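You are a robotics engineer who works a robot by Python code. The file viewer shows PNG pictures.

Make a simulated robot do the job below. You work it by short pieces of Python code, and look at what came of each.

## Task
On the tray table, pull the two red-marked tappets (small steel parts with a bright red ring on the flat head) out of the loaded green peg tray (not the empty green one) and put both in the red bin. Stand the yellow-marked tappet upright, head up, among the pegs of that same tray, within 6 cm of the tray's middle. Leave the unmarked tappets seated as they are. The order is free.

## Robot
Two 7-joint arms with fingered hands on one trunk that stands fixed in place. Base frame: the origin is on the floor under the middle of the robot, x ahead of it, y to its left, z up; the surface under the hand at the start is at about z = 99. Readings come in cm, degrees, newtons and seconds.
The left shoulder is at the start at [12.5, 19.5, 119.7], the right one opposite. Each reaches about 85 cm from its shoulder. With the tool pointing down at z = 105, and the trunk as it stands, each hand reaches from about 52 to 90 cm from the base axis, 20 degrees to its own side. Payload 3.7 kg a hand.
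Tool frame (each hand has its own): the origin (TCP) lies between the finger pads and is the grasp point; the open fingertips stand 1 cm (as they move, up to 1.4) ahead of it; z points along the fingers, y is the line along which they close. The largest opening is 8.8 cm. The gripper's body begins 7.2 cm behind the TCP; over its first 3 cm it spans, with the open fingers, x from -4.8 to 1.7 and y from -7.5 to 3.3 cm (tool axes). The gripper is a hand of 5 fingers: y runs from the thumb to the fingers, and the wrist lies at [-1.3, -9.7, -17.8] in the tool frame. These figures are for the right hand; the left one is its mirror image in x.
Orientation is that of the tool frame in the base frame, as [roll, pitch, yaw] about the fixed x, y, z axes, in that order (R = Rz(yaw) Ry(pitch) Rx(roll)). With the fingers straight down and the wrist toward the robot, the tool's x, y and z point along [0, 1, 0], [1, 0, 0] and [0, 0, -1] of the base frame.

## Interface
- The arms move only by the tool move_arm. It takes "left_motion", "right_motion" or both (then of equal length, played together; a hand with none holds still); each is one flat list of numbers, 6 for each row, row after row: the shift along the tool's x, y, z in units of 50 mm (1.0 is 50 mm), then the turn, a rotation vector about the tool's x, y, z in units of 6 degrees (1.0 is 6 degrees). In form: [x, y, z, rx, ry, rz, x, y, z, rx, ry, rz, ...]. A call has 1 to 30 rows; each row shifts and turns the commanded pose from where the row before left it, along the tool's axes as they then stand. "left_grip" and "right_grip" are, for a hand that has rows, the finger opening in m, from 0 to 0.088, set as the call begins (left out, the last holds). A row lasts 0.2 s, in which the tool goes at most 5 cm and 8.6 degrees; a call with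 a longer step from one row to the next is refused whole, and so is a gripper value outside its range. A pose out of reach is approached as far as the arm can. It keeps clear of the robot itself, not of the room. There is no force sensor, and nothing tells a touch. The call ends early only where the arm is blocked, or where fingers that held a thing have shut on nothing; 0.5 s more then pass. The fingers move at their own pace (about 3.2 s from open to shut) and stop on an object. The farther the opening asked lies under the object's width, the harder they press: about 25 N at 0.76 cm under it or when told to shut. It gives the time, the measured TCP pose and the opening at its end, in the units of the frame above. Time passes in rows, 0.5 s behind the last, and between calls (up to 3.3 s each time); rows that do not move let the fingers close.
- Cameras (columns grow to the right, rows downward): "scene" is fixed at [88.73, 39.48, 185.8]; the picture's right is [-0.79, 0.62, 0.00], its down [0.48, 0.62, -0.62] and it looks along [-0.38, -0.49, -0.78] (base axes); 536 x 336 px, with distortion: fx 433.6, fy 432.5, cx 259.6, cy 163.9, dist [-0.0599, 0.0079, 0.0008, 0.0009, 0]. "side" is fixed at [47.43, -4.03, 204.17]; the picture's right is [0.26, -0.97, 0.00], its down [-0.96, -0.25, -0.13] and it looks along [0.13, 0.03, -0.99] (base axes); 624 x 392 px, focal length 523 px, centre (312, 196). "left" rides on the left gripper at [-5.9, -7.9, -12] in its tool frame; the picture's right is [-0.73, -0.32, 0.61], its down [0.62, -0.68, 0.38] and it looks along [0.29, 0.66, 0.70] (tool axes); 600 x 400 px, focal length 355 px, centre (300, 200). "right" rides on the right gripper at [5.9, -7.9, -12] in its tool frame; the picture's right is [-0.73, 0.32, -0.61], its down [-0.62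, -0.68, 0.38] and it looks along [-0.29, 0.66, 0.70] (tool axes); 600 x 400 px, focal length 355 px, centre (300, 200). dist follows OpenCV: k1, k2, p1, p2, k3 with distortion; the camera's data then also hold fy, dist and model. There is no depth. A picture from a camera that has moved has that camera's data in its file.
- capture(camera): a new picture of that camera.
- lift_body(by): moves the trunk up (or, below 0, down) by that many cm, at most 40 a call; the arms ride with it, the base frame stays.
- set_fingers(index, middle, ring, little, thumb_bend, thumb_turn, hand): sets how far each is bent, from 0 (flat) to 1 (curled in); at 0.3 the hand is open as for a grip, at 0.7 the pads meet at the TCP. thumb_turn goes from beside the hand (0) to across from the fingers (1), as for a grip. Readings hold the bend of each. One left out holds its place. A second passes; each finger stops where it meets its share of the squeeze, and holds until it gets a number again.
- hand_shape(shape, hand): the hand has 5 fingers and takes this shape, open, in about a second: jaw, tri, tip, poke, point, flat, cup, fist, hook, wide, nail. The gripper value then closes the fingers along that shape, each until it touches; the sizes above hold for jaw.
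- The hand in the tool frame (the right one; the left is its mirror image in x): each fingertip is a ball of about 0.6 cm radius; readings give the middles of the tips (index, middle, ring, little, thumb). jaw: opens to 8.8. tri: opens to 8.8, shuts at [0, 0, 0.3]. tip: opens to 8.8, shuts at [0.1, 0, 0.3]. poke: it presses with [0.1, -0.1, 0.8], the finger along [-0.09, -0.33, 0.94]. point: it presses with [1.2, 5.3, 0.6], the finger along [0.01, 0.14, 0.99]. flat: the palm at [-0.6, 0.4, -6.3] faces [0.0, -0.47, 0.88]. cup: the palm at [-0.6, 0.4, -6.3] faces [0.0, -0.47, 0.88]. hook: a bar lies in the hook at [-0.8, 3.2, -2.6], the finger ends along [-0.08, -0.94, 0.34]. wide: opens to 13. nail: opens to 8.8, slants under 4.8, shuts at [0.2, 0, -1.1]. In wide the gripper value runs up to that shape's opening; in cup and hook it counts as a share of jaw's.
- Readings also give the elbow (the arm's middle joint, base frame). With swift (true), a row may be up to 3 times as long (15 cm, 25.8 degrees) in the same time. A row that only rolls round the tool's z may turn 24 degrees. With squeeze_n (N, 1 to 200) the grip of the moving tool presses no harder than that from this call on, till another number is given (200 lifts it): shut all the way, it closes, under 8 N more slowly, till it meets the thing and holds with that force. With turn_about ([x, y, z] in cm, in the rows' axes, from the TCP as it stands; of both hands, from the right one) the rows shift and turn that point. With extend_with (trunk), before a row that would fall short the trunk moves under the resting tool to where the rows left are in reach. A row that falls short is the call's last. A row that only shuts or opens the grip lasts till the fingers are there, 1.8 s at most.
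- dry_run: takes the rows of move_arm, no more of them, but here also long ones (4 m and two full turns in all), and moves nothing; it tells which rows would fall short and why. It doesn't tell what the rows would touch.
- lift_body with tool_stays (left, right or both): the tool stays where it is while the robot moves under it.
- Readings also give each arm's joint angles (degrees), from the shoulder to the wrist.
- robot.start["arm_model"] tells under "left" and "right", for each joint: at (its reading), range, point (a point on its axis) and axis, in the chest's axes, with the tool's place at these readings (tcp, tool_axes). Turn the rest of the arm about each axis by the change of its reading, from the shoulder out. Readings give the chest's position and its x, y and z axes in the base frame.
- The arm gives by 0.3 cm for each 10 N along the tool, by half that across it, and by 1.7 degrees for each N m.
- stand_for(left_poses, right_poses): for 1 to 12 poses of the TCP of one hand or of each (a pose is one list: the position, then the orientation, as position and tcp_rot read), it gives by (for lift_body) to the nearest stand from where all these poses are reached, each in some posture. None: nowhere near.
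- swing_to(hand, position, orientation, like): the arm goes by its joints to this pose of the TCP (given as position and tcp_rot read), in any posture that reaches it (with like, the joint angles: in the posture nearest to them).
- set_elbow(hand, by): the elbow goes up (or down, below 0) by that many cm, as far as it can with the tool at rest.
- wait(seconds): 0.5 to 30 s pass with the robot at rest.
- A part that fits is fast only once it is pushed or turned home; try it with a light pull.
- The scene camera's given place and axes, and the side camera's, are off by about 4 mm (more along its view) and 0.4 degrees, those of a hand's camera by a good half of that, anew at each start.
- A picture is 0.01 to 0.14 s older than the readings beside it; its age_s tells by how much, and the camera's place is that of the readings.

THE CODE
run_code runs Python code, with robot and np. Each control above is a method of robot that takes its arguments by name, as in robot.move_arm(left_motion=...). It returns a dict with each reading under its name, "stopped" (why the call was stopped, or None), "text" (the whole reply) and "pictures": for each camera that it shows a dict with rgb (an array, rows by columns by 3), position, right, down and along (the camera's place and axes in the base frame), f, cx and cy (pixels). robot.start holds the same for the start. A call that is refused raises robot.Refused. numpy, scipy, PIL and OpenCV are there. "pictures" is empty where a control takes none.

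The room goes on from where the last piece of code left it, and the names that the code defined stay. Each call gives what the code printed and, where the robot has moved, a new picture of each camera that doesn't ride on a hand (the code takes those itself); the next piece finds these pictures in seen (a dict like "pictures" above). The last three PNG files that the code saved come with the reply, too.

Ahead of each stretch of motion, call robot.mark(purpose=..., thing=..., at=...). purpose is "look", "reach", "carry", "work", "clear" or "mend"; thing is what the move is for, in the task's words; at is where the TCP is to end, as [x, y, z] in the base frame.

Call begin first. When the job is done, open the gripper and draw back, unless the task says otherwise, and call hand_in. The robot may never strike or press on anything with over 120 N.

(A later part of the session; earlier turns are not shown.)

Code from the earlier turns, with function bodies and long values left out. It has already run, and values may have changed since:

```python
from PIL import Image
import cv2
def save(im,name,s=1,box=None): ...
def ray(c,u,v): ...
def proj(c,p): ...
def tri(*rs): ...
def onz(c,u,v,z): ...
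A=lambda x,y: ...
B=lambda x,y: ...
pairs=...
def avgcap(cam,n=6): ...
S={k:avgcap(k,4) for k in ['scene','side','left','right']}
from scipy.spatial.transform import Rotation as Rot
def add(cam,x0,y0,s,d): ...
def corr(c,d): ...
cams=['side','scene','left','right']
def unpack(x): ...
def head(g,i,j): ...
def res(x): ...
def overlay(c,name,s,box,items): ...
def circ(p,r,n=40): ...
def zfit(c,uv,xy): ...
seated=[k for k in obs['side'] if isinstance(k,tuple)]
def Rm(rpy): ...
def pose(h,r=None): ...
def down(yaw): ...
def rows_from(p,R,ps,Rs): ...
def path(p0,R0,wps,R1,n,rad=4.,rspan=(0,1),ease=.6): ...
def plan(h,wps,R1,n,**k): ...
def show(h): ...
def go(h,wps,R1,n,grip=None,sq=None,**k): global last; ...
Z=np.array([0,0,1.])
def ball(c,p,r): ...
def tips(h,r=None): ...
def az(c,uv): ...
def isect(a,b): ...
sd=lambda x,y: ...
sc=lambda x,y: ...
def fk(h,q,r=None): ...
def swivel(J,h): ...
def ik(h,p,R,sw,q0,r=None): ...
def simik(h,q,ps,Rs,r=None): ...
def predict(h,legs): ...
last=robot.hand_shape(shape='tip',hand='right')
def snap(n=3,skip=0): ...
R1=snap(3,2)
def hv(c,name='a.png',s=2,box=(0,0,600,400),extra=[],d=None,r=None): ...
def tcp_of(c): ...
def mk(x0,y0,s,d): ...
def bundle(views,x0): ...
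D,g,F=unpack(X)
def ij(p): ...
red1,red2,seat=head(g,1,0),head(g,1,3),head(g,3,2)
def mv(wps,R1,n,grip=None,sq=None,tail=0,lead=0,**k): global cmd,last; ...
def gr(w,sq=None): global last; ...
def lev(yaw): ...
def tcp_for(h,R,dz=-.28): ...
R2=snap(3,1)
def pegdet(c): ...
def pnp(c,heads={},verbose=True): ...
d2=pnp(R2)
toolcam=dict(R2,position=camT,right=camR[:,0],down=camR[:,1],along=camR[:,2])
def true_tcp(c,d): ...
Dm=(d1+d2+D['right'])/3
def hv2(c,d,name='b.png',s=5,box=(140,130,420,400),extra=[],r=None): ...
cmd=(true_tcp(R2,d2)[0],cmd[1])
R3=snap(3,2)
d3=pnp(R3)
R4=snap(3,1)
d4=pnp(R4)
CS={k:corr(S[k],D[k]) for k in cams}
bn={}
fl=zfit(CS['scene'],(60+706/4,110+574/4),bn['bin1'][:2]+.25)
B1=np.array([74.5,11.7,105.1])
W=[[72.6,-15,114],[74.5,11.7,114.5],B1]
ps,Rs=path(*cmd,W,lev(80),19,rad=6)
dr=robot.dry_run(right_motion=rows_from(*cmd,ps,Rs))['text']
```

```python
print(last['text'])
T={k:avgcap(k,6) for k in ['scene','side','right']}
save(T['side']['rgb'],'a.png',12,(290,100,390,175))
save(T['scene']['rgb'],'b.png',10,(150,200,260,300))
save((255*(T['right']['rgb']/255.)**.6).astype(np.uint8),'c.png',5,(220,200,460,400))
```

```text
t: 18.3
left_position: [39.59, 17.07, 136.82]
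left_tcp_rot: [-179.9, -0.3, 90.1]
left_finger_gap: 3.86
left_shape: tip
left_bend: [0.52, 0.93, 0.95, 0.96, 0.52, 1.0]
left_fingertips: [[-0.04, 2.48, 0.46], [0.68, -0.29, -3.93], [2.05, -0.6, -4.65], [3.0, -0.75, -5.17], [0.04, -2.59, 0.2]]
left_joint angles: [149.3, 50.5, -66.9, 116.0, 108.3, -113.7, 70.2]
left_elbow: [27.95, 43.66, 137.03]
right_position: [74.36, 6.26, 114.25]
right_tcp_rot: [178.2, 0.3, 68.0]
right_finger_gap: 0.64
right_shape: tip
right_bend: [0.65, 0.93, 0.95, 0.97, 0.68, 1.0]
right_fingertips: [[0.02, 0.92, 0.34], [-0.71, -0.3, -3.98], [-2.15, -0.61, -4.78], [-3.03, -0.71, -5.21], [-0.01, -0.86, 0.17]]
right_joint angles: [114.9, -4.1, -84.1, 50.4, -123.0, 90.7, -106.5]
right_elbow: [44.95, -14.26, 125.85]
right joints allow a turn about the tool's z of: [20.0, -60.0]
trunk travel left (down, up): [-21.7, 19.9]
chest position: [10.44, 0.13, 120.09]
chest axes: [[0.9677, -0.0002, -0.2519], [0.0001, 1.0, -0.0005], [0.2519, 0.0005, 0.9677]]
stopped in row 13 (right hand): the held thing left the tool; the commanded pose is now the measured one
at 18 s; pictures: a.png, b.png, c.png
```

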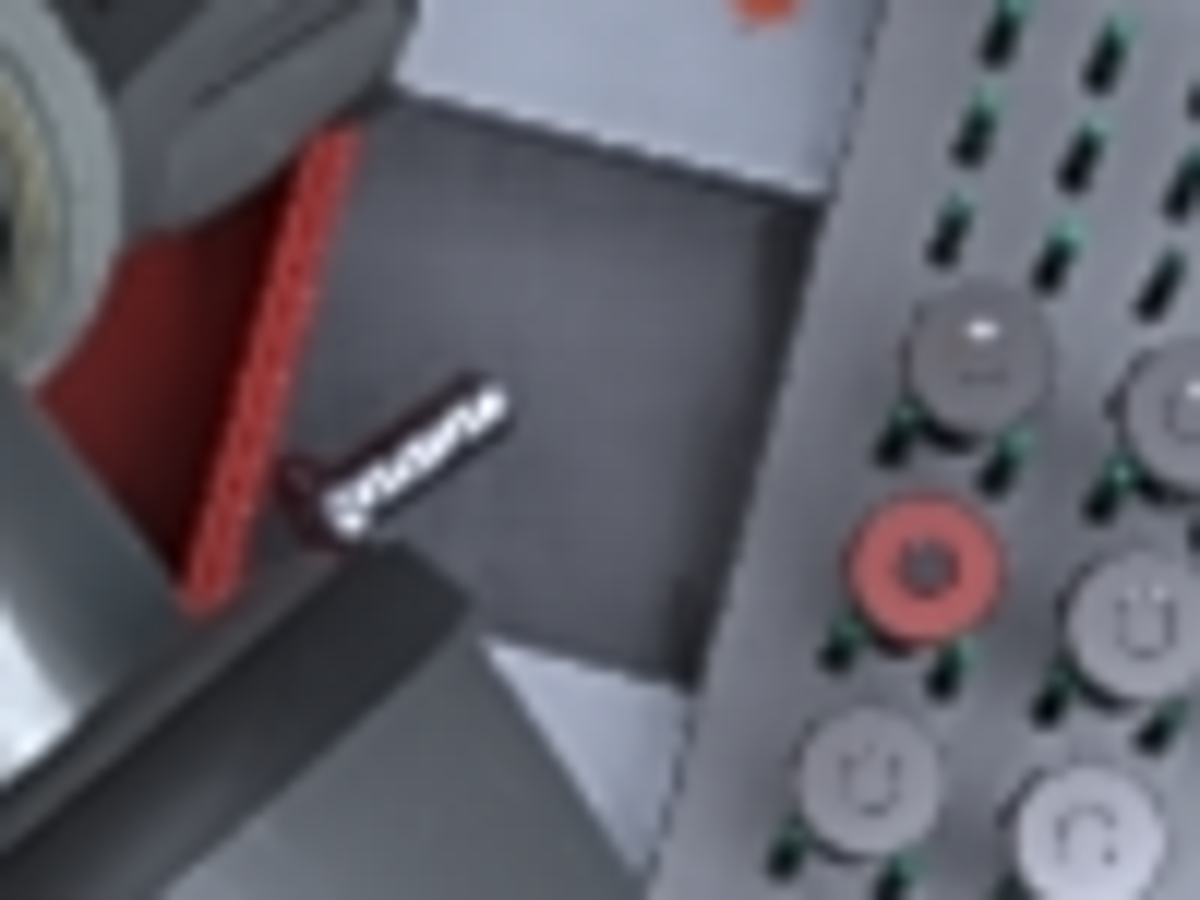

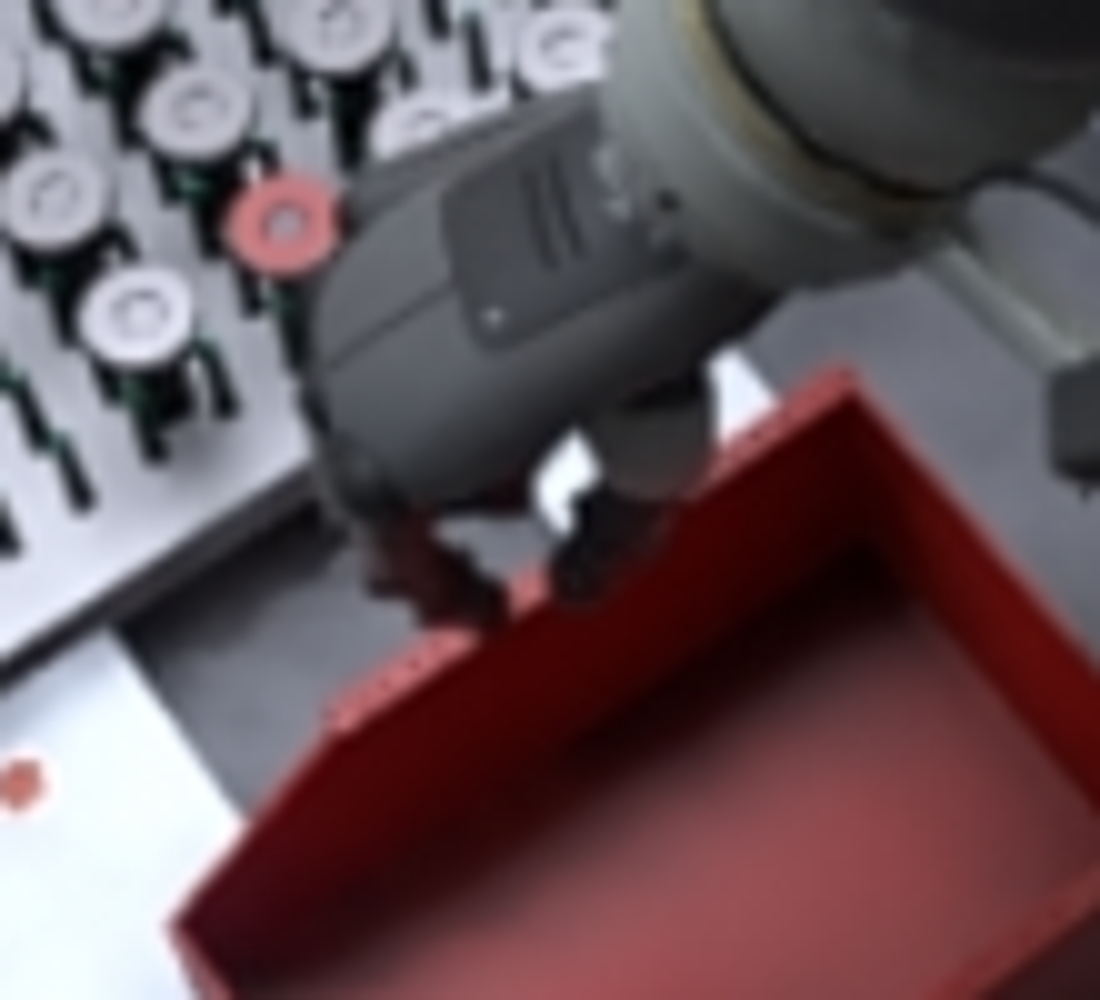

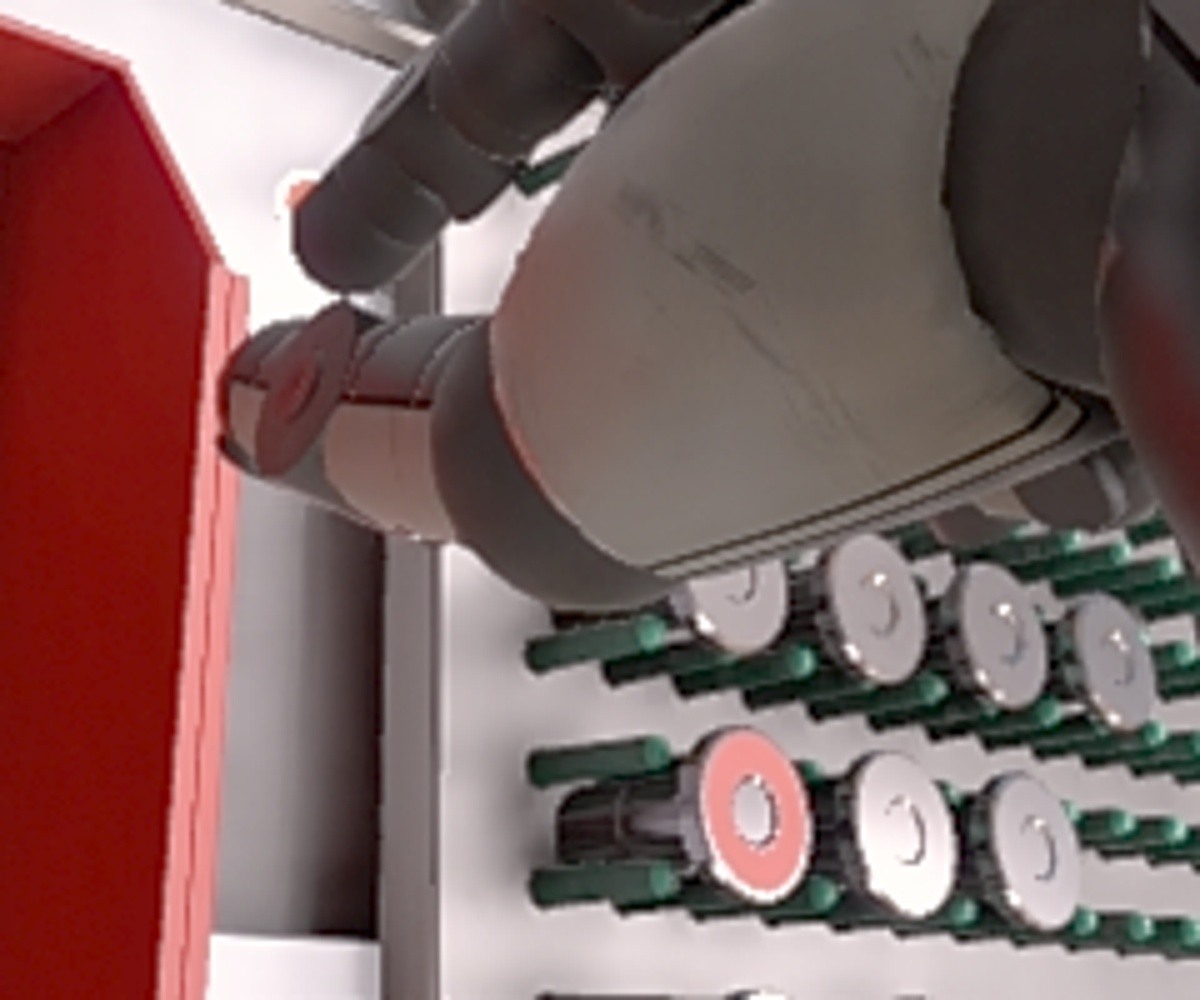

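```python
cs=corr(T['side'],D['side'])
for nm,(x,y),z in [('head',(313,517),100.1),('end',(500,398),99.6),('plate far',(400,88),100.56),('plate far',(820,195),100.56),('plate near',(490,640),100.56),('tray',(700,680),102.1),('tray',(828,200),102.1),('lip',(360,130),107.5),('lip',(235,590),107.5)]:
    print(nm,onz(cs,290+x/12,100+y/12,z))
def gam(c,e=.55): return dict(c,rgb=(255*(c['rgb']/255.)**e).astype(np.uint8))
def tap(p,ax,L=3.9):
    ax=np.array(ax,float);ax/=np.linalg.norm(ax);a=np.cross(ax,[1,.1,0]);a/=np.linalg.norm(a);b=np.cross(ax,a);t=np.linspace(0,2*np.pi,50)[:,None]
    cr=lambda s,r:p+s*ax+r*(a*np.cos(t)+b*np.sin(t))
    return [(cr(0,1.25),'cyan'),(cr(0,1.14),'red'),(cr(0,.5),'red'),(cr(.4,1.25),'yellow'),(cr(L,.66),'magenta')]
tc=corr(dict(toolcam,rgb=gam(R4)['rgb']),Dm)
def redfit(c,rgb,p0,ax0,box,excl=None):
    im=rgb.astype(float);rr=(im[...,0]-im[...,1])/(im[...,0]+im[...,1]+10)
    sub=cv2.resize(rr[box[1]:box[3],box[0]:box[2]],None,fx=6,fy=6,interpolation=cv2.INTER_CUBIC)
    return sub
sub=redfit(tc,R4['rgb'],0,0,(220,220,330,320));Image.fromarray(np.clip(sub*600,0,255).astype(np.uint8)).save('c.png')
save(tc['rgb'],'a.png',10,(220,220,330,320))
overlay(corr(gam(R2),d2),'b.png',10,(220,220,330,320),tap(red2,-Z))
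```

```text
head [ 72.08   2.08 100.1 ]
end [75.04 -0.45 99.6 ]
plate far [ 79.61   2.54 100.56]
plate far [ 79.62  -4.86 100.56]
plate near [ 70.68  -1.38 100.56]
tray [ 70.58  -4.96 102.1 ]
tray [ 79.1  -5.  102.1]
lip [ 76.63   2.55 107.5 ]
lip [ 68.88   2.54 107.5 ]
at 18 s; pictures: c.png, a.png, b.png
```

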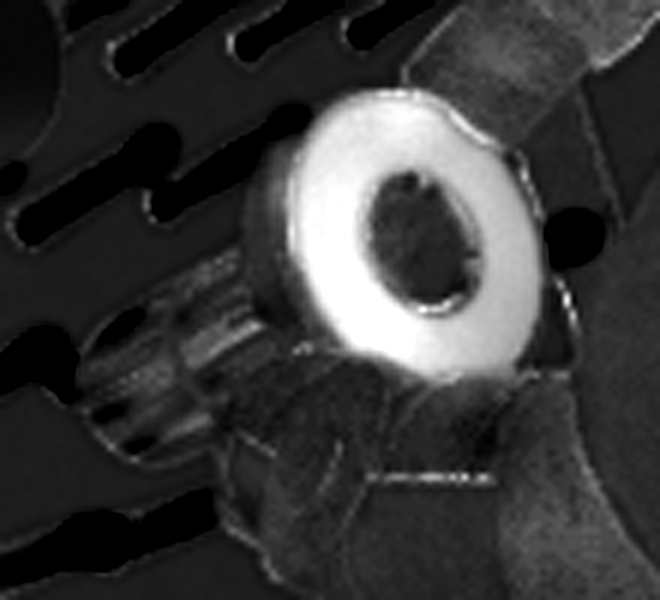

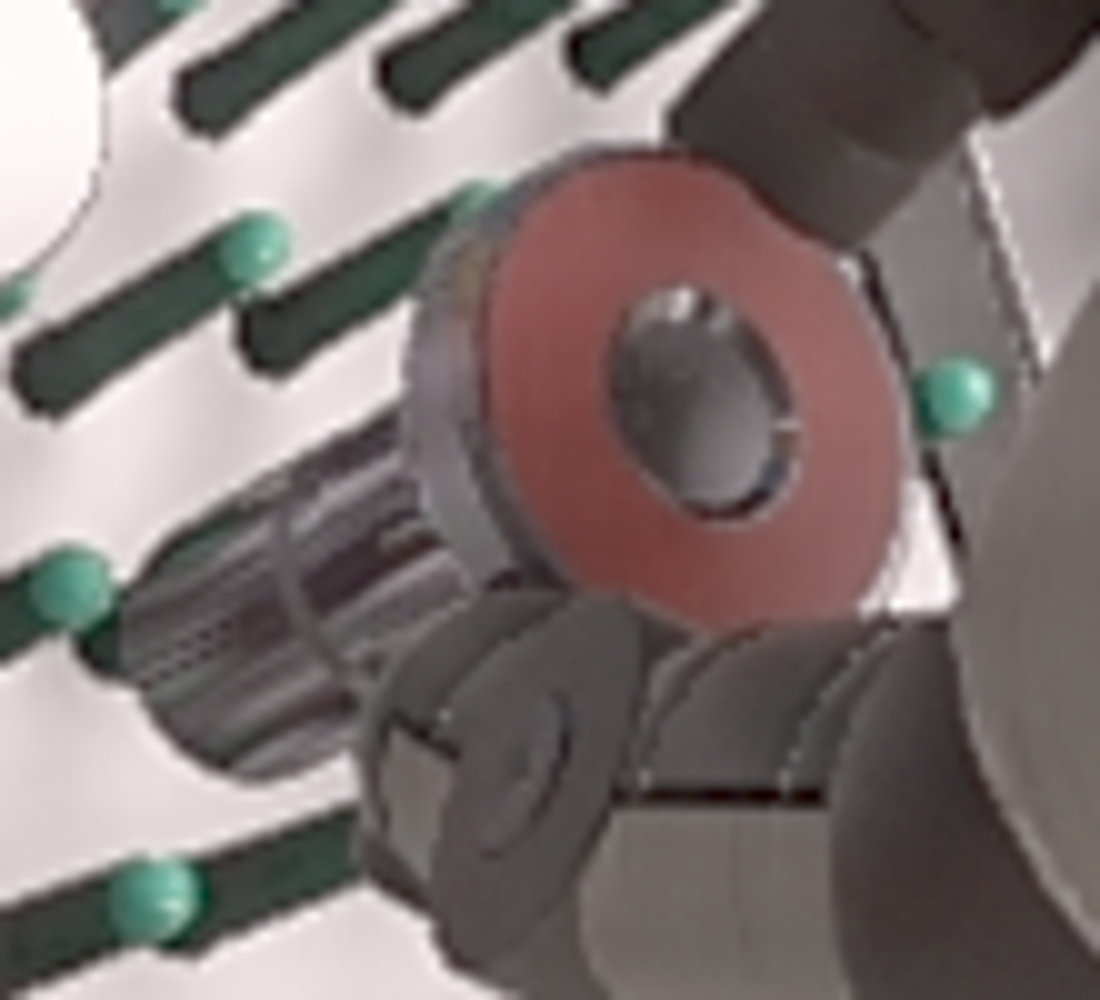

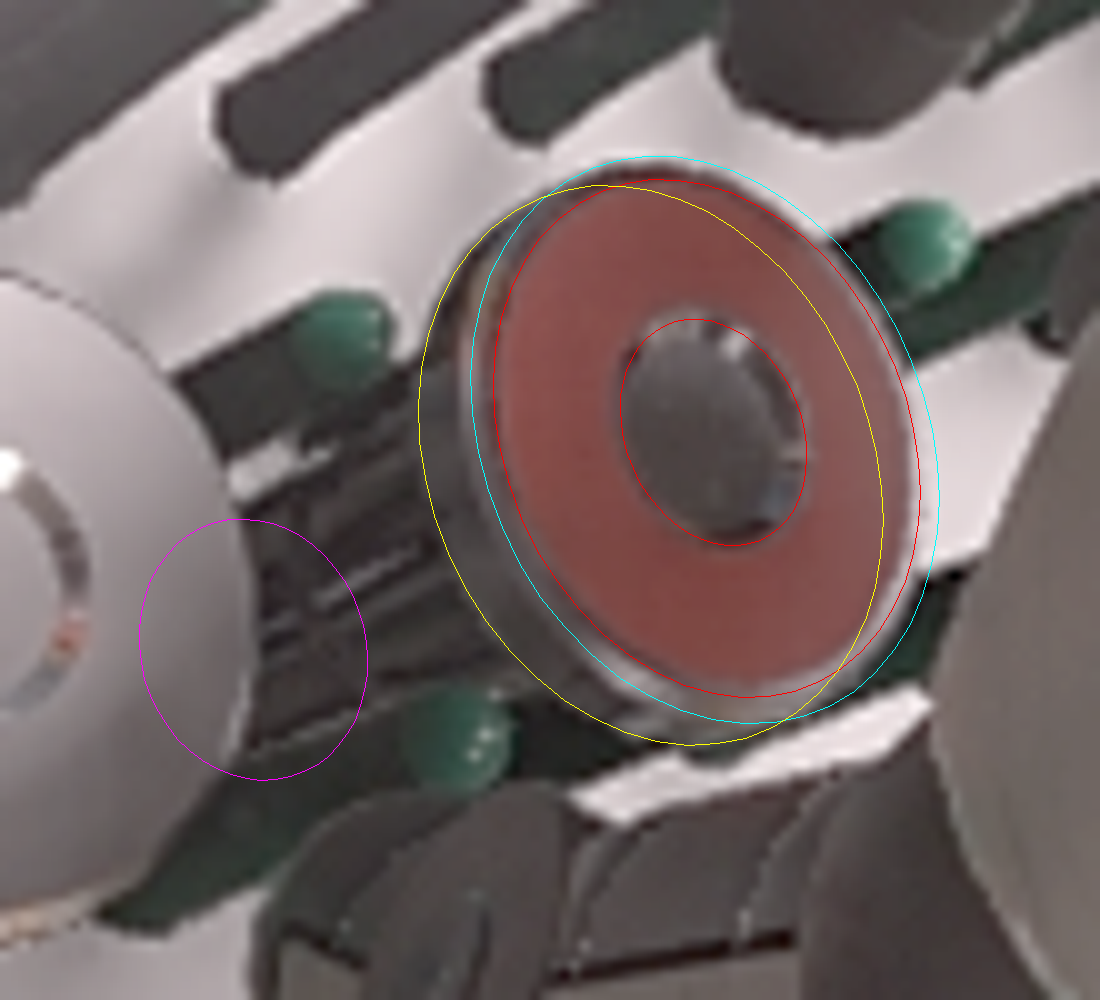

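```python
def handcaps(gap):
    a=gap/2+.6
    C=[]
    def chain(ps,rs):
        for p,q,r,s in zip(ps,ps[1:],rs,rs[1:]):
            for t in np.linspace(0,1,5): C.append(np.r_[np.array(p)*(1-t)+np.array(q)*t,r*(1-t)+s*t])
    chain([[0.05,a,.3],[.2,.75*a+1.1,-1.0],[.45,.5*a+2.0,-2.5],[.8,2.7,-5.4]],[.6,.65,.7,.85])
    chain([[0,-a-.05,.15],[.1,-.7*a-1.7,-1.3],[.3,-.3*a-2.6,-3.6],[.3,-3.,-6.0],[0,-3.,-8]],[.7,.8,1.0,1.5,1.6])
    chain([[-.7,2.7,-5.4],[-.8,1.6,-2.0],[-.75,-.1,-2.4],[-.7,-.3,-4]],[.85,.75,.65,.6])
    chain([[-2.1,2.4,-5.6],[-2.1,1.3,-2.3],[-2.1,-.4,-2.9],[-2.1,-.6,-4.7]],[.85,.75,.65,.6])
    chain([[-3.6,1.8,-6.],[-3.5,.9,-3.1],[-3.3,-.5,-3.7],[-3.05,-.7,-5.2]],[.85,.75,.65,.6])
    for x0,x1 in [(.3,-.4),(-1.5,-1.3),(-3.3,-2.2)]:
        chain([[x0,1.7,-6.5],[x0,-1.5,-8.6],[x1,-4,-10.3]],[1.3,1.6,2.])
    chain([[-1.3,-4.8,-11.3],[-1.3,-6.4,-13.4],[-1.3,-9.7,-17.8]],[3.3,3.3,4.])
    chain([[1,-7,-13],[5.9,-8.3,-12.7]],[.8,1.8])
    return np.array(C)
def handw(h,p,R,gap):
    C=handcaps(gap).copy()
    if h=='left':C[:,0]*=-1
    return np.c_[p+R.apply(C[:,:3]),C[:,3]]
HL=handw('left',*pose('left'),3.86);HR=handw('right',*pose('right'),0)
ims=[]
for cam,H,box in [('scene',HL,(360,40,480,160)),('side',HL,(50,230,170,350)),('scene',HR,(170,160,290,280)),('side',HR,(210,55,330,175))]:
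    cc=corr(gam(T[cam],.7),D[cam]);overlay(cc,'t.png',6,box,[]);im=np.array(Image.open('t.png'));m=np.zeros(im.shape[:2],np.uint8)
    for b in H: cv2.fillPoly(m,[np.int32((proj(cc,ball(cc,b[:3],b[3]))-box[:2])*6)],1)
    cv2.drawContours(im,cv2.findContours(m,cv2.RETR_LIST,cv2.CHAIN_APPROX_NONE)[0],-1,(0,255,0),1);ims.append(im)
import os;os.remove('t.png')
Image.fromarray(np.vstack([np.hstack(ims[:2]),np.hstack(ims[2:])])).save('a.png')
tc=corr(dict(toolcam,rgb=gam(R1)['rgb']),Dm)
overlay(tc,'b.png',3,(200,80,600,400),[(ball(tc,b[:3],b[3]),'lime') for b in handcaps(3.8)[[0,4,9,14,15,19,24,29,39,44]]])
```

```text
at 18 s; pictures: a.png, b.png
```

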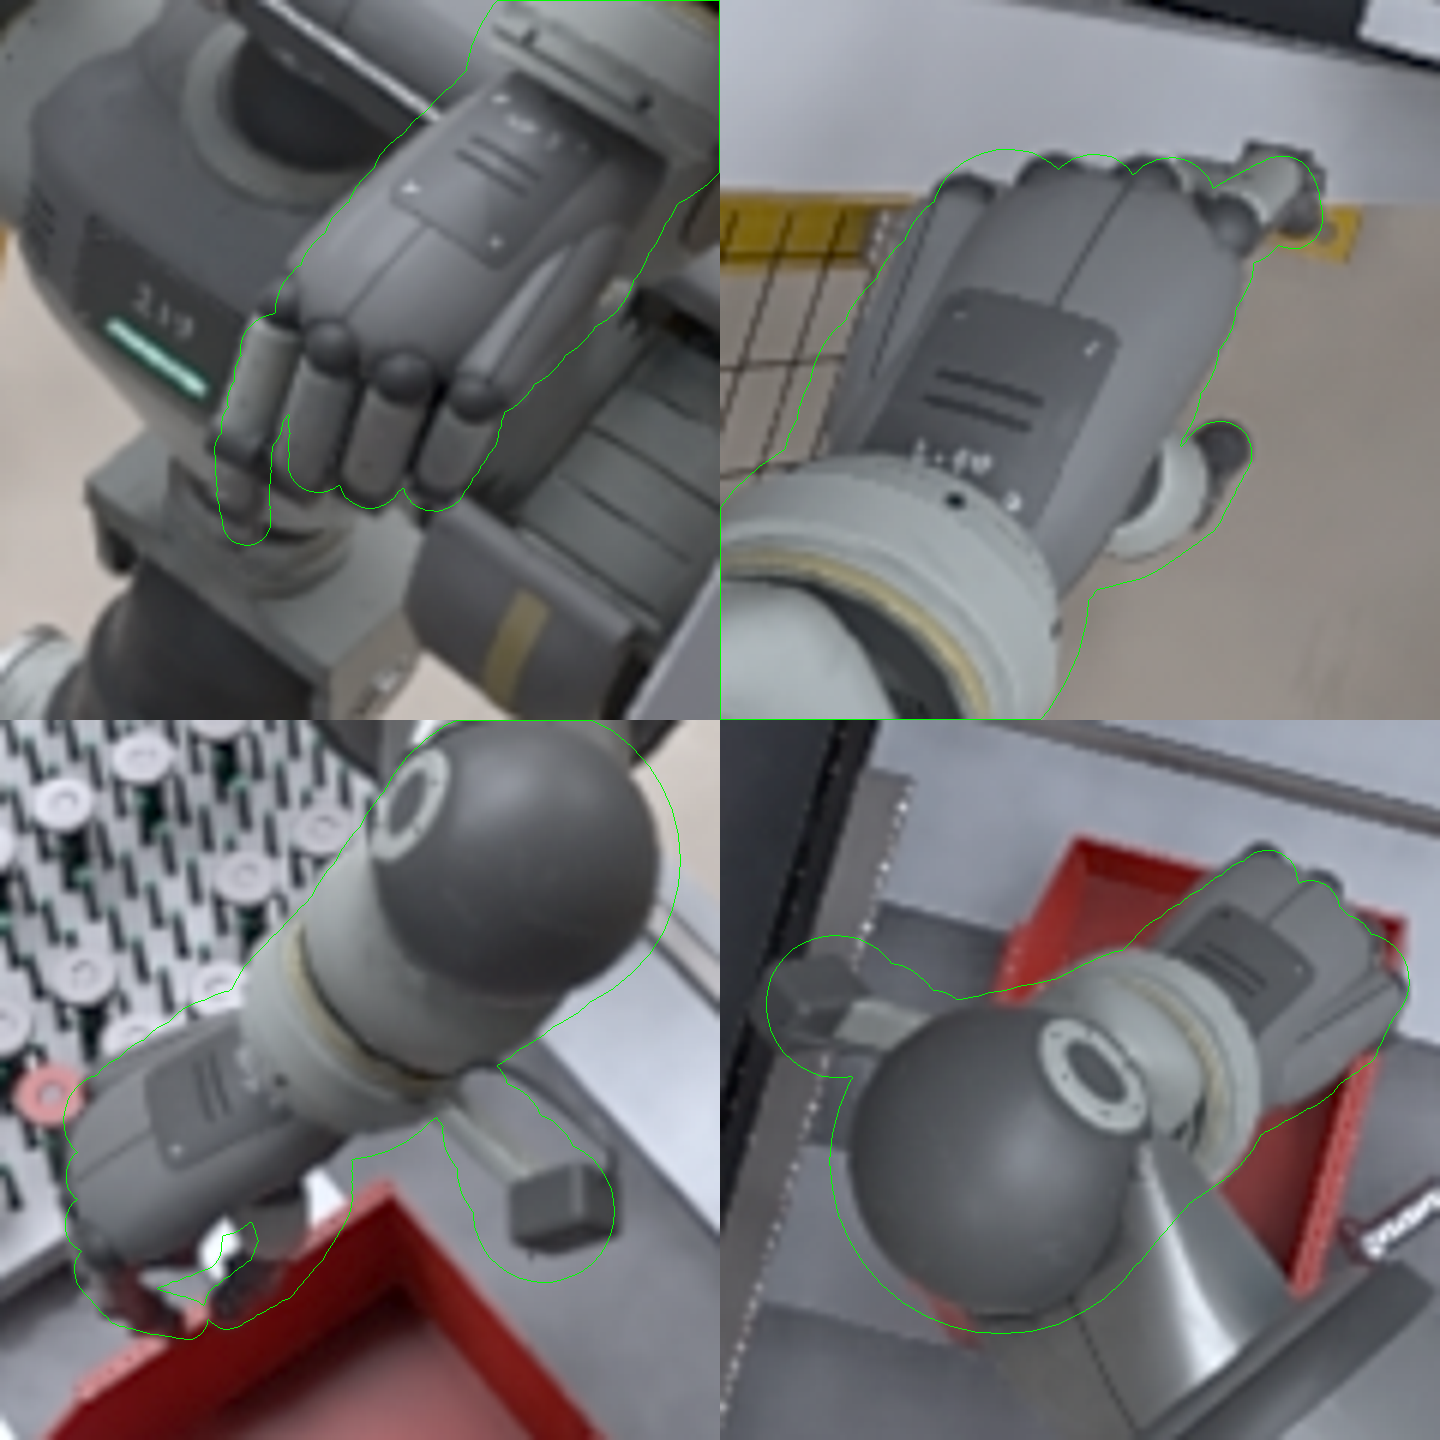

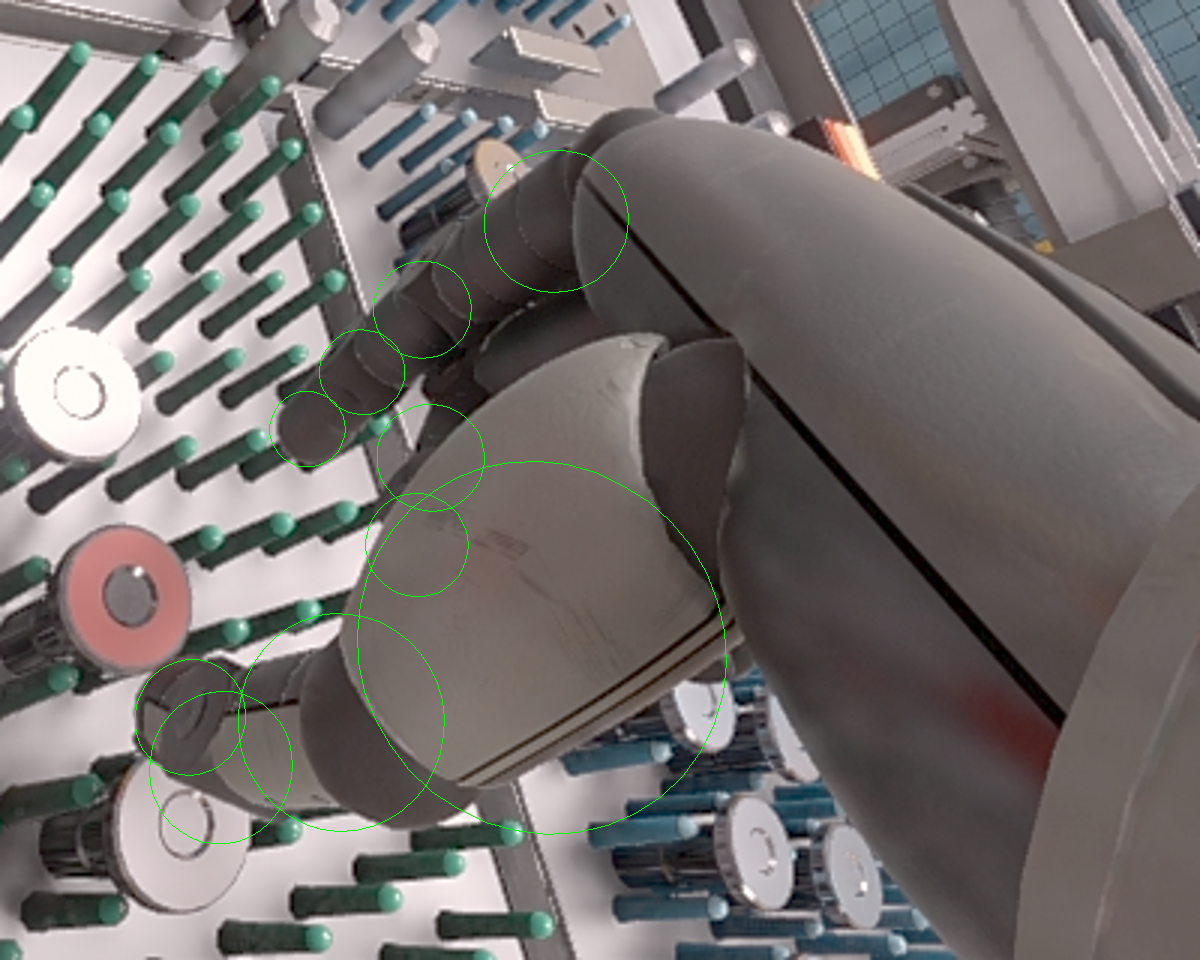

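```python
_hc=handcaps
def handcaps(gap):
    C=_hc(gap);C[3:15,1]+=.2;return np.vstack([C,[.9,2.85,-6.2,.9],[-.7,2.85,-6.,.85]])
def boxd(p,lo,hi):
    q=np.maximum(np.array(lo)-p,p-np.array(hi));return np.linalg.norm(np.maximum(q,0),axis=1)+np.minimum(q.max(1),0)
OB={'binwall':([65.6,2.95,100.5],[82.3,3.3,107.6]),'lip':([65.6,2.5,106.8],[78,3.3,107.6]),'tray':([49.6,-29,100.5],[86,-4.95,102.15]),'heads':([57,-20,102],[77.3,-6.65,106]),'pegs':([51,-27,102],[84.5,-6.7,105.1]),'plateF':([79.6,-30,98],[90,21,100.6]),'plateN':([65,-30,98],[70.7,21,100.6])}
def clear(p,R,gap,OB=OB):
    H=handw('right',p,R,gap);return {k:round(float((boxd(H[:,:3],*b)-H[:,3]).min()),2) for k,b in OB.items()}
hd=np.array([72.08,2.08,100.1]);en=np.array([75.04,-.45,99.55]);ax=(en-hd)/np.linalg.norm(en-hd)
gp=en-1.3*ax;print(gp)
qn=last['right_joint angles'];out=[]
for yaw in [115,125,132,140]:
    for ly in [0,10,18,25]:
        for lx in [-2,-10,-16]:
            R=down(yaw)*Rot.from_euler('x',lx,degrees=True)*Rot.from_euler('y',ly,degrees=True)
            p=gp-R.apply([.03,0,.26]);c=clear(p,R,2.5);k=min(c,key=c.get)
            if c[k]>0.1:
                q,cost,m=ik('right',p,R,10,qn);print(yaw,ly,lx,k,c[k],np.round(q),'%.2f m %.0f'%(cost,m),np.round(fk('right',q)[0][[3,5]].ravel()))
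```

```text
[74.06  0.39 99.73]
132 10 -10 binwall 0.18 [ 107.   24. -102.   69.  -73.   33. -182.] 0.00 m -10 [ 44. -30. 120.  68. -11. 115.]
132 18 -2 binwall 0.18 [ 106.   19. -101.   56.  -58.   46. -191.] 0.00 m -19 [ 45. -27. 120.  71. -12. 116.]
at 18 s; pictures: none, as the robot has not moved
```

```python
out=[]
for yaw in range(90,146,5):
    for ly in range(-10,36,5):
        for lx in [4,-2,-8,-14,-20]:
            for sdist in [.9,1.3]:
                R=down(yaw)*Rot.from_euler('x',lx,degrees=True)*Rot.from_euler('y',ly,degrees=True)
                p=en-sdist*ax-R.apply([.03,0,.26]);c=clear(p,R,2.5);k=min(c,key=c.get)
                mis=np.degrees(np.arcsin(R.apply([0,1,0.03])@ax))
                out.append((c[k],k,yaw,ly,lx,sdist,mis,p,R,c))
out.sort(key=lambda a:-a[0])
for yaw in range(90,146,5):
  for o in [o for o in out if o[2]==yaw][:3]:
    q,cost,m=ik('right',o[7],o[8],5,qn);print(o[:6],'mis %.0f'%o[6],np.round(q),'m %.0f'%m,o[9])
```

```text
(0.35, 'plateN', 90, 0, 4, 0.9) mis 50 [ 106.   13.  -95.   67. -115.   68. -120.] m 36 {'binwall': 1.05, 'lip': 0.62, 'tray': 1.0, 'heads': 2.16, 'pegs': 2.4, 'plateF': 1.69, 'plateN': 0.35}
(0.35, 'plateN', 90, 5, 4, 0.9) mis 50 [ 106.   16.  -95.   69. -113.   64. -118.] m 39 {'binwall': 1.6, 'lip': 1.23, 'tray': 0.61, 'heads': 1.51, 'pegs': 1.75, 'plateF': 1.7, 'plateN': 0.35}
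(0.28, 'tray', 90, 10, 4, 0.9) mis 49 [ 106.   18.  -96.   71. -111.   60. -116.] m 41 {'binwall': 2.14, 'lip': 1.77, 'tray': 0.28, 'heads': 0.83, 'pegs': 1.13, 'plateF': 1.7, 'plateN': 0.34}
(0.36, 'plateN', 95, 5, 4, 0.9) mis 45 [ 106.   16.  -95.   69. -111.   61. -124.] m 39 {'binwall': 1.33, 'lip': 1.06, 'tray': 0.72, 'heads': 1.62, 'pegs': 1.95, 'plateF': 1.72, 'plateN': 0.36}
(0.36, 'plateN', 95, 10, 4, 0.9) mis 44 [ 106.   18.  -96.   70. -108.   57. -123.] m 41 {'binwall': 1.9, 'lip': 1.59, 'tray': 0.39, 'heads': 0.89, 'pegs': 1.28, 'plateF': 1.7, 'plateN': 0.36}
(0.35, 'plateN', 95, 0, 4, 0.9) mis 45 [ 106.   14.  -95.   68. -113.   65. -125.] m 37 {'binwall': 0.77, 'lip': 0.6, 'tray': 1.1, 'heads': 2.32, 'pegs': 2.58, 'plateF': 1.73, 'plateN': 0.35}
(0.4, 'plateN', 100, 10, 4, 0.9) mis 40 [ 106.   19.  -96.   69. -104.   55. -130.] m 42 {'binwall': 1.61, 'lip': 1.32, 'tray': 0.53, 'heads': 0.96, 'pegs': 1.44, 'plateF': 1.73, 'plateN': 0.4}
(0.39, 'plateN', 100, 5, 4, 0.9) mis 40 [ 106.   17.  -95.   68. -108.   59. -130.] m 40 {'binwall': 1.05, 'lip': 0.81, 'tray': 0.85, 'heads': 1.71, 'pegs': 2.12, 'plateF': 1.76, 'plateN': 0.39}
(0.37, 'plateN', 100, 0, 4, 0.9) mis 40 [ 106.   15.  -95.   68. -111.   63. -131.] m 38 {'binwall': 0.49, 'lip': 0.39, 'tray': 1.23, 'heads': 2.45, 'pegs': 2.79, 'plateF': 1.78, 'plateN': 0.37}
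(0.45, 'plateN', 105, 10, 4, 0.9) mis 35 [ 106.   19.  -96.   68. -100.   54. -138.] m 34 {'binwall': 1.32, 'lip': 1.06, 'tray': 0.69, 'heads': 1.02, 'pegs': 1.56, 'plateF': 1.78, 'plateN': 0.45}
(0.43, 'plateN', 105, 5, 4, 0.9) mis 35 [ 106.   17.  -95.   68. -105.   57. -137.] m 35 {'binwall': 0.77, 'lip': 0.58, 'tray': 1.01, 'heads': 1.79, 'pegs': 2.29, 'plateF': 1.82, 'plateN': 0.43}
(0.25, 'heads', 105, 15, 4, 0.9) mis 34 [ 105.   20.  -96.   67.  -96.   50. -139.] m 33 {'binwall': 1.56, 'lip': 1.58, 'tray': 0.37, 'heads': 0.25, 'pegs': 0.83, 'plateF': 1.73, 'plateN': 0.46}
(0.52, 'plateN', 110, 10, 4, 0.9) mis 30 [ 106.   19.  -96.   66.  -96.   52. -146.] m 26 {'binwall': 1.04, 'lip': 0.81, 'tray': 0.84, 'heads': 1.12, 'pegs': 1.7, 'plateF': 1.85, 'plateN': 0.52}
(0.37, 'lip', 110, 5, 4, 0.9) mis 30 [ 106.   18.  -95.   67. -101.   55. -144.] m 28 {'binwall': 0.51, 'lip': 0.37, 'tray': 1.19, 'heads': 1.87, 'pegs': 2.42, 'plateF': 1.91, 'plateN': 0.49}
(0.34, 'heads', 110, 15, 4, 0.9) mis 29 [ 105.   20.  -96.   65.  -90.   50. -148.] m 24 {'binwall': 1.28, 'lip': 1.31, 'tray': 0.47, 'heads': 0.34, 'pegs': 0.96, 'plateF': 1.79, 'plateN': 0.54}
(0.57, 'lip', 115, 10, 4, 0.9) mis 25 [ 106.   19.  -96.   64.  -91.   52. -154.] m 18 {'binwall': 0.77, 'lip': 0.57, 'tray': 0.97, 'heads': 1.18, 'pegs': 1.81, 'plateF': 1.94, 'plateN': 0.61}
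(0.42, 'plateN', 115, 15, 4, 1.3) mis 25 [ 105.   19.  -96.   64.  -86.   50. -156.] m 16 {'binwall': 0.74, 'lip': 0.79, 'tray': 0.83, 'heads': 0.63, 'pegs': 1.3, 'plateF': 2.17, 'plateN': 0.42}
(0.41, 'heads', 115, 15, 4, 0.9) mis 25 [ 105.   19.  -96.   63.  -85.   50. -157.] m 15 {'binwall': 1.0, 'lip': 1.04, 'tray': 0.58, 'heads': 0.41, 'pegs': 1.07, 'plateF': 1.87, 'plateN': 0.64}
(0.51, 'heads', 120, 15, 4, 0.9) mis 20 [ 105.   18.  -96.   60.  -79.   50. -166.] m 6 {'binwall': 0.73, 'lip': 0.79, 'tray': 0.71, 'heads': 0.51, 'pegs': 1.22, 'plateF': 1.81, 'plateN': 0.76}
(0.48, 'binwall', 120, 15, 4, 1.3) mis 20 [ 105.   19.  -96.   61.  -80.   50. -165.] m 7 {'binwall': 0.48, 'lip': 0.54, 'tray': 0.97, 'heads': 0.74, 'pegs': 1.43, 'plateF': 2.1, 'plateN': 0.53}
(0.44, 'plateN', 120, 10, -2, 0.9) mis 19 [ 105.   22.  -96.   68.  -91.   45. -159.] m 13 {'binwall': 0.66, 'lip': 0.49, 'tray': 0.92, 'heads': 0.86, 'pegs': 1.6, 'plateF': 2.29, 'plateN': 0.44}
(0.47, 'binwall', 125, 15, 4, 0.9) mis 15 [ 105.   17.  -96.   56.  -74.   52. -176.] m -4 {'binwall': 0.47, 'lip': 0.55, 'tray': 0.88, 'heads': 0.65, 'pegs': 1.35, 'plateF': 1.59, 'plateN': 0.9}
(0.39, 'plateN', 125, 10, -8, 0.9) mis 13 [ 104.   25.  -96.   71.  -89.   38. -165.] m 7 {'binwall': 0.62, 'lip': 0.61, 'tray': 0.83, 'heads': 0.43, 'pegs': 1.2, 'plateF': 2.36, 'plateN': 0.39}
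(0.38, 'binwall', 125, 15, -2, 1.3) mis 14 [ 104.   21.  -96.   64.  -77.   44. -172.] m -0 {'binwall': 0.38, 'lip': 0.49, 'tray': 0.95, 'heads': 0.44, 'pegs': 1.15, 'plateF': 2.09, 'plateN': 0.39}
(0.43, 'binwall', 130, 10, -8, 0.9) mis 8 [ 104.   24.  -96.   68.  -80.   38. -177.] m -5 {'binwall': 0.43, 'lip': 0.47, 'tray': 0.96, 'heads': 0.48, 'pegs': 1.24, 'plateF': 2.16, 'plateN': 0.57}
(0.34, 'heads', 130, 15, -2, 0.9) mis 9 [ 104.   20.  -96.   59.  -70.   46. -184.] m -12 {'binwall': 0.41, 'lip': 0.54, 'tray': 0.87, 'heads': 0.34, 'pegs': 1.06, 'plateF': 1.6, 'plateN': 0.82}
(0.28, 'heads', 130, 5, -14, 0.9) mis 7 [ 103.   27.  -96.   76.  -95.   32. -167.] m 5 {'binwall': 0.47, 'lip': 0.48, 'tray': 1.04, 'heads': 0.28, 'pegs': 1.18, 'plateF': 2.75, 'plateN': 0.28}
(0.28, 'heads', 135, 5, -14, 0.9) mis 2 [ 103.   27.  -96.   73.  -84.   32. -181.] m -9 {'binwall': 0.33, 'lip': 0.42, 'tray': 1.14, 'heads': 0.28, 'pegs': 1.18, 'plateF': 2.57, 'plateN': 0.48}
(0.25, 'binwall', 135, 10, -8, 0.9) mis 3 [ 104.   23.  -96.   65.  -72.   40. -189.] m -17 {'binwall': 0.25, 'lip': 0.34, 'tray': 1.11, 'heads': 0.54, 'pegs': 1.3, 'plateF': 1.99, 'plateN': 0.77}
(0.2, 'binwall', 135, 15, -2, 0.9) mis 4 [ 104.   19.  -96.   55.  -64.   49. -193.] m -21 {'binwall': 0.2, 'lip': 0.34, 'tray': 1.07, 'heads': 0.49, 'pegs': 1.18, 'plateF': 1.43, 'plateN': 1.02}
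(0.2, 'binwall', 140, 5, -14, 0.9) mis -2 [ 103.   26.  -96.   69.  -73.   33. -195.] m -23 {'binwall': 0.2, 'lip': 0.37, 'tray': 1.04, 'heads': 0.28, 'pegs': 1.18, 'plateF': 2.41, 'plateN': 0.7}
(0.09, 'binwall', 140, 10, -8, 0.9) mis -2 [ 104.   22.  -96.   61.  -64.   43. -199.] m -27 {'binwall': 0.09, 'lip': 0.21, 'tray': 1.21, 'heads': 0.6, 'pegs': 1.38, 'plateF': 1.84, 'plateN': 0.98}
(0.09, 'heads', 140, 10, -14, 1.3) mis -3 [ 103.   25.  -96.   66.  -63.   35. -201.] m -29 {'binwall': 0.1, 'lip': 0.47, 'tray': 1.06, 'heads': 0.09, 'pegs': 0.95, 'plateF': 2.27, 'plateN': 0.56}
(0.09, 'binwall', 145, 5, -14, 0.9) mis -7 [ 103.   25.  -96.   66.  -63.   36. -207.] m -35 {'binwall': 0.09, 'lip': 0.33, 'tray': 0.84, 'heads': 0.28, 'pegs': 1.18, 'plateF': 2.28, 'plateN': 0.93}
(0.08, 'binwall', 145, 15, -8, 0.9) mis -7 [ 103.   18.  -96.   50.  -51.   50. -214.] m -42 {'binwall': 0.08, 'lip': 0.41, 'tray': 0.87, 'heads': 0.11, 'pegs': 0.92, 'plateF': 1.31, 'plateN': 1.32}
(0.0, 'binwall', 145, 30, 4, 0.9) mis -6 [ 102.   -1. -104.   11.  -34.   77. -219.] m -47 {'binwall': 0.0, 'lip': 0.84, 'tray': 1.04, 'heads': 0.05, 'pegs': 0.07, 'plateF': 0.05, 'plateN': 1.85}
at 18 s; pictures: none, as the robot has not moved
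```

```python
Rg=down(120)*Rot.from_euler('x',-3,degrees=True)*Rot.from_euler('y',11,degrees=True)
pg=en-1.15*ax-Rg.apply([.03,0,.26]);print(pg,clear(pg,Rg,2.6))
pre=pg+[0,-.5,5]
W=[pg+[0,-1.2,13],pre]
def pathclear(W,R1,n,gap,OB=OB,**k):
    ps,Rs=path(*cmd,W,R1,n*3,**k);cs_=[clear(p,R,gap,OB) for p,R in zip(ps,Rs)];return {k:min(c[k] for c in cs_) for k in OB}
def dry(W,R1,n,**k):
    ps,Rs=path(*cmd,W,R1,n,**k);t=robot.dry_run(right_motion=rows_from(*cmd,ps,Rs))['text'];print(t.split('\n')[0]);return 'every row' in t
pc=pathclear(W,Rg,13,2.6,rad=4,rspan=(0,.85));print(pc)
if min(pc.values())>.6 and dry(W,Rg,13,rad=4,rspan=(0,.85)):
    robot.mark(purpose='mend',thing='fallen red-marked tappet',at=[float(v) for v in pg])
    mv(W,Rg,13,grip=.027,rad=4,rspan=(0,.85))
    R6=snap(3,2);d6=pnp(R6);print(true_tcp(R6,d6)[0])
    hv2(gam(R6,.7),d6,'a.png',2,(0,0,600,400),extra=tap(hd-.2*ax,ax))
    hv2(gam(R6,.7),d6,'b.png',8,(160,240,320,390),extra=tap(hd-.2*ax,ax))
```

```text
[74.2   0.21 99.96] {'binwall': 0.56, 'lip': 0.46, 'tray': 0.97, 'heads': 0.78, 'pegs': 1.51, 'plateF': 2.48, 'plateN': 0.23}
{'binwall': 1.06, 'lip': 0.61, 'tray': 3.82, 'heads': 2.61, 'pegs': 3.23, 'plateF': 5.04, 'plateN': 3.79}
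every row is in reach
21.3 None 
 position: [74.26, -0.26, 105.12] 
 tcp_rot: [176.8, -11.0, 120.7] 
 finger_gap: 2.59 
 fingertips: [[-0.01, 2.02, 0.39], [-0.71, -0.3, -3.98], [-2.06, -0.55, -4.59], [-3.03, -0.71, -5.21], [0.01, -2.02, 0.22]] 
 bend: [0.57, 0.93, 0.95, 0.96, 0.58, 1.0] 
 joint angles: [97.9, 22.3, -74.0, 70.3, -102.6, 59.1, -160.1] 
 elbow: [44.22, -29.41, 116.7] [10.48, 0.08, 120.08]
 cmd [ 74.2   -0.29 104.96]
pnp n 5 rms 0.17729801780000268 d [ 0.09  0.23  0.09 -0.18 -0.22  0.13]
[ 74.29  -0.4  105.21]
at 21 s; pictures: scene, side, a.png, b.png
```

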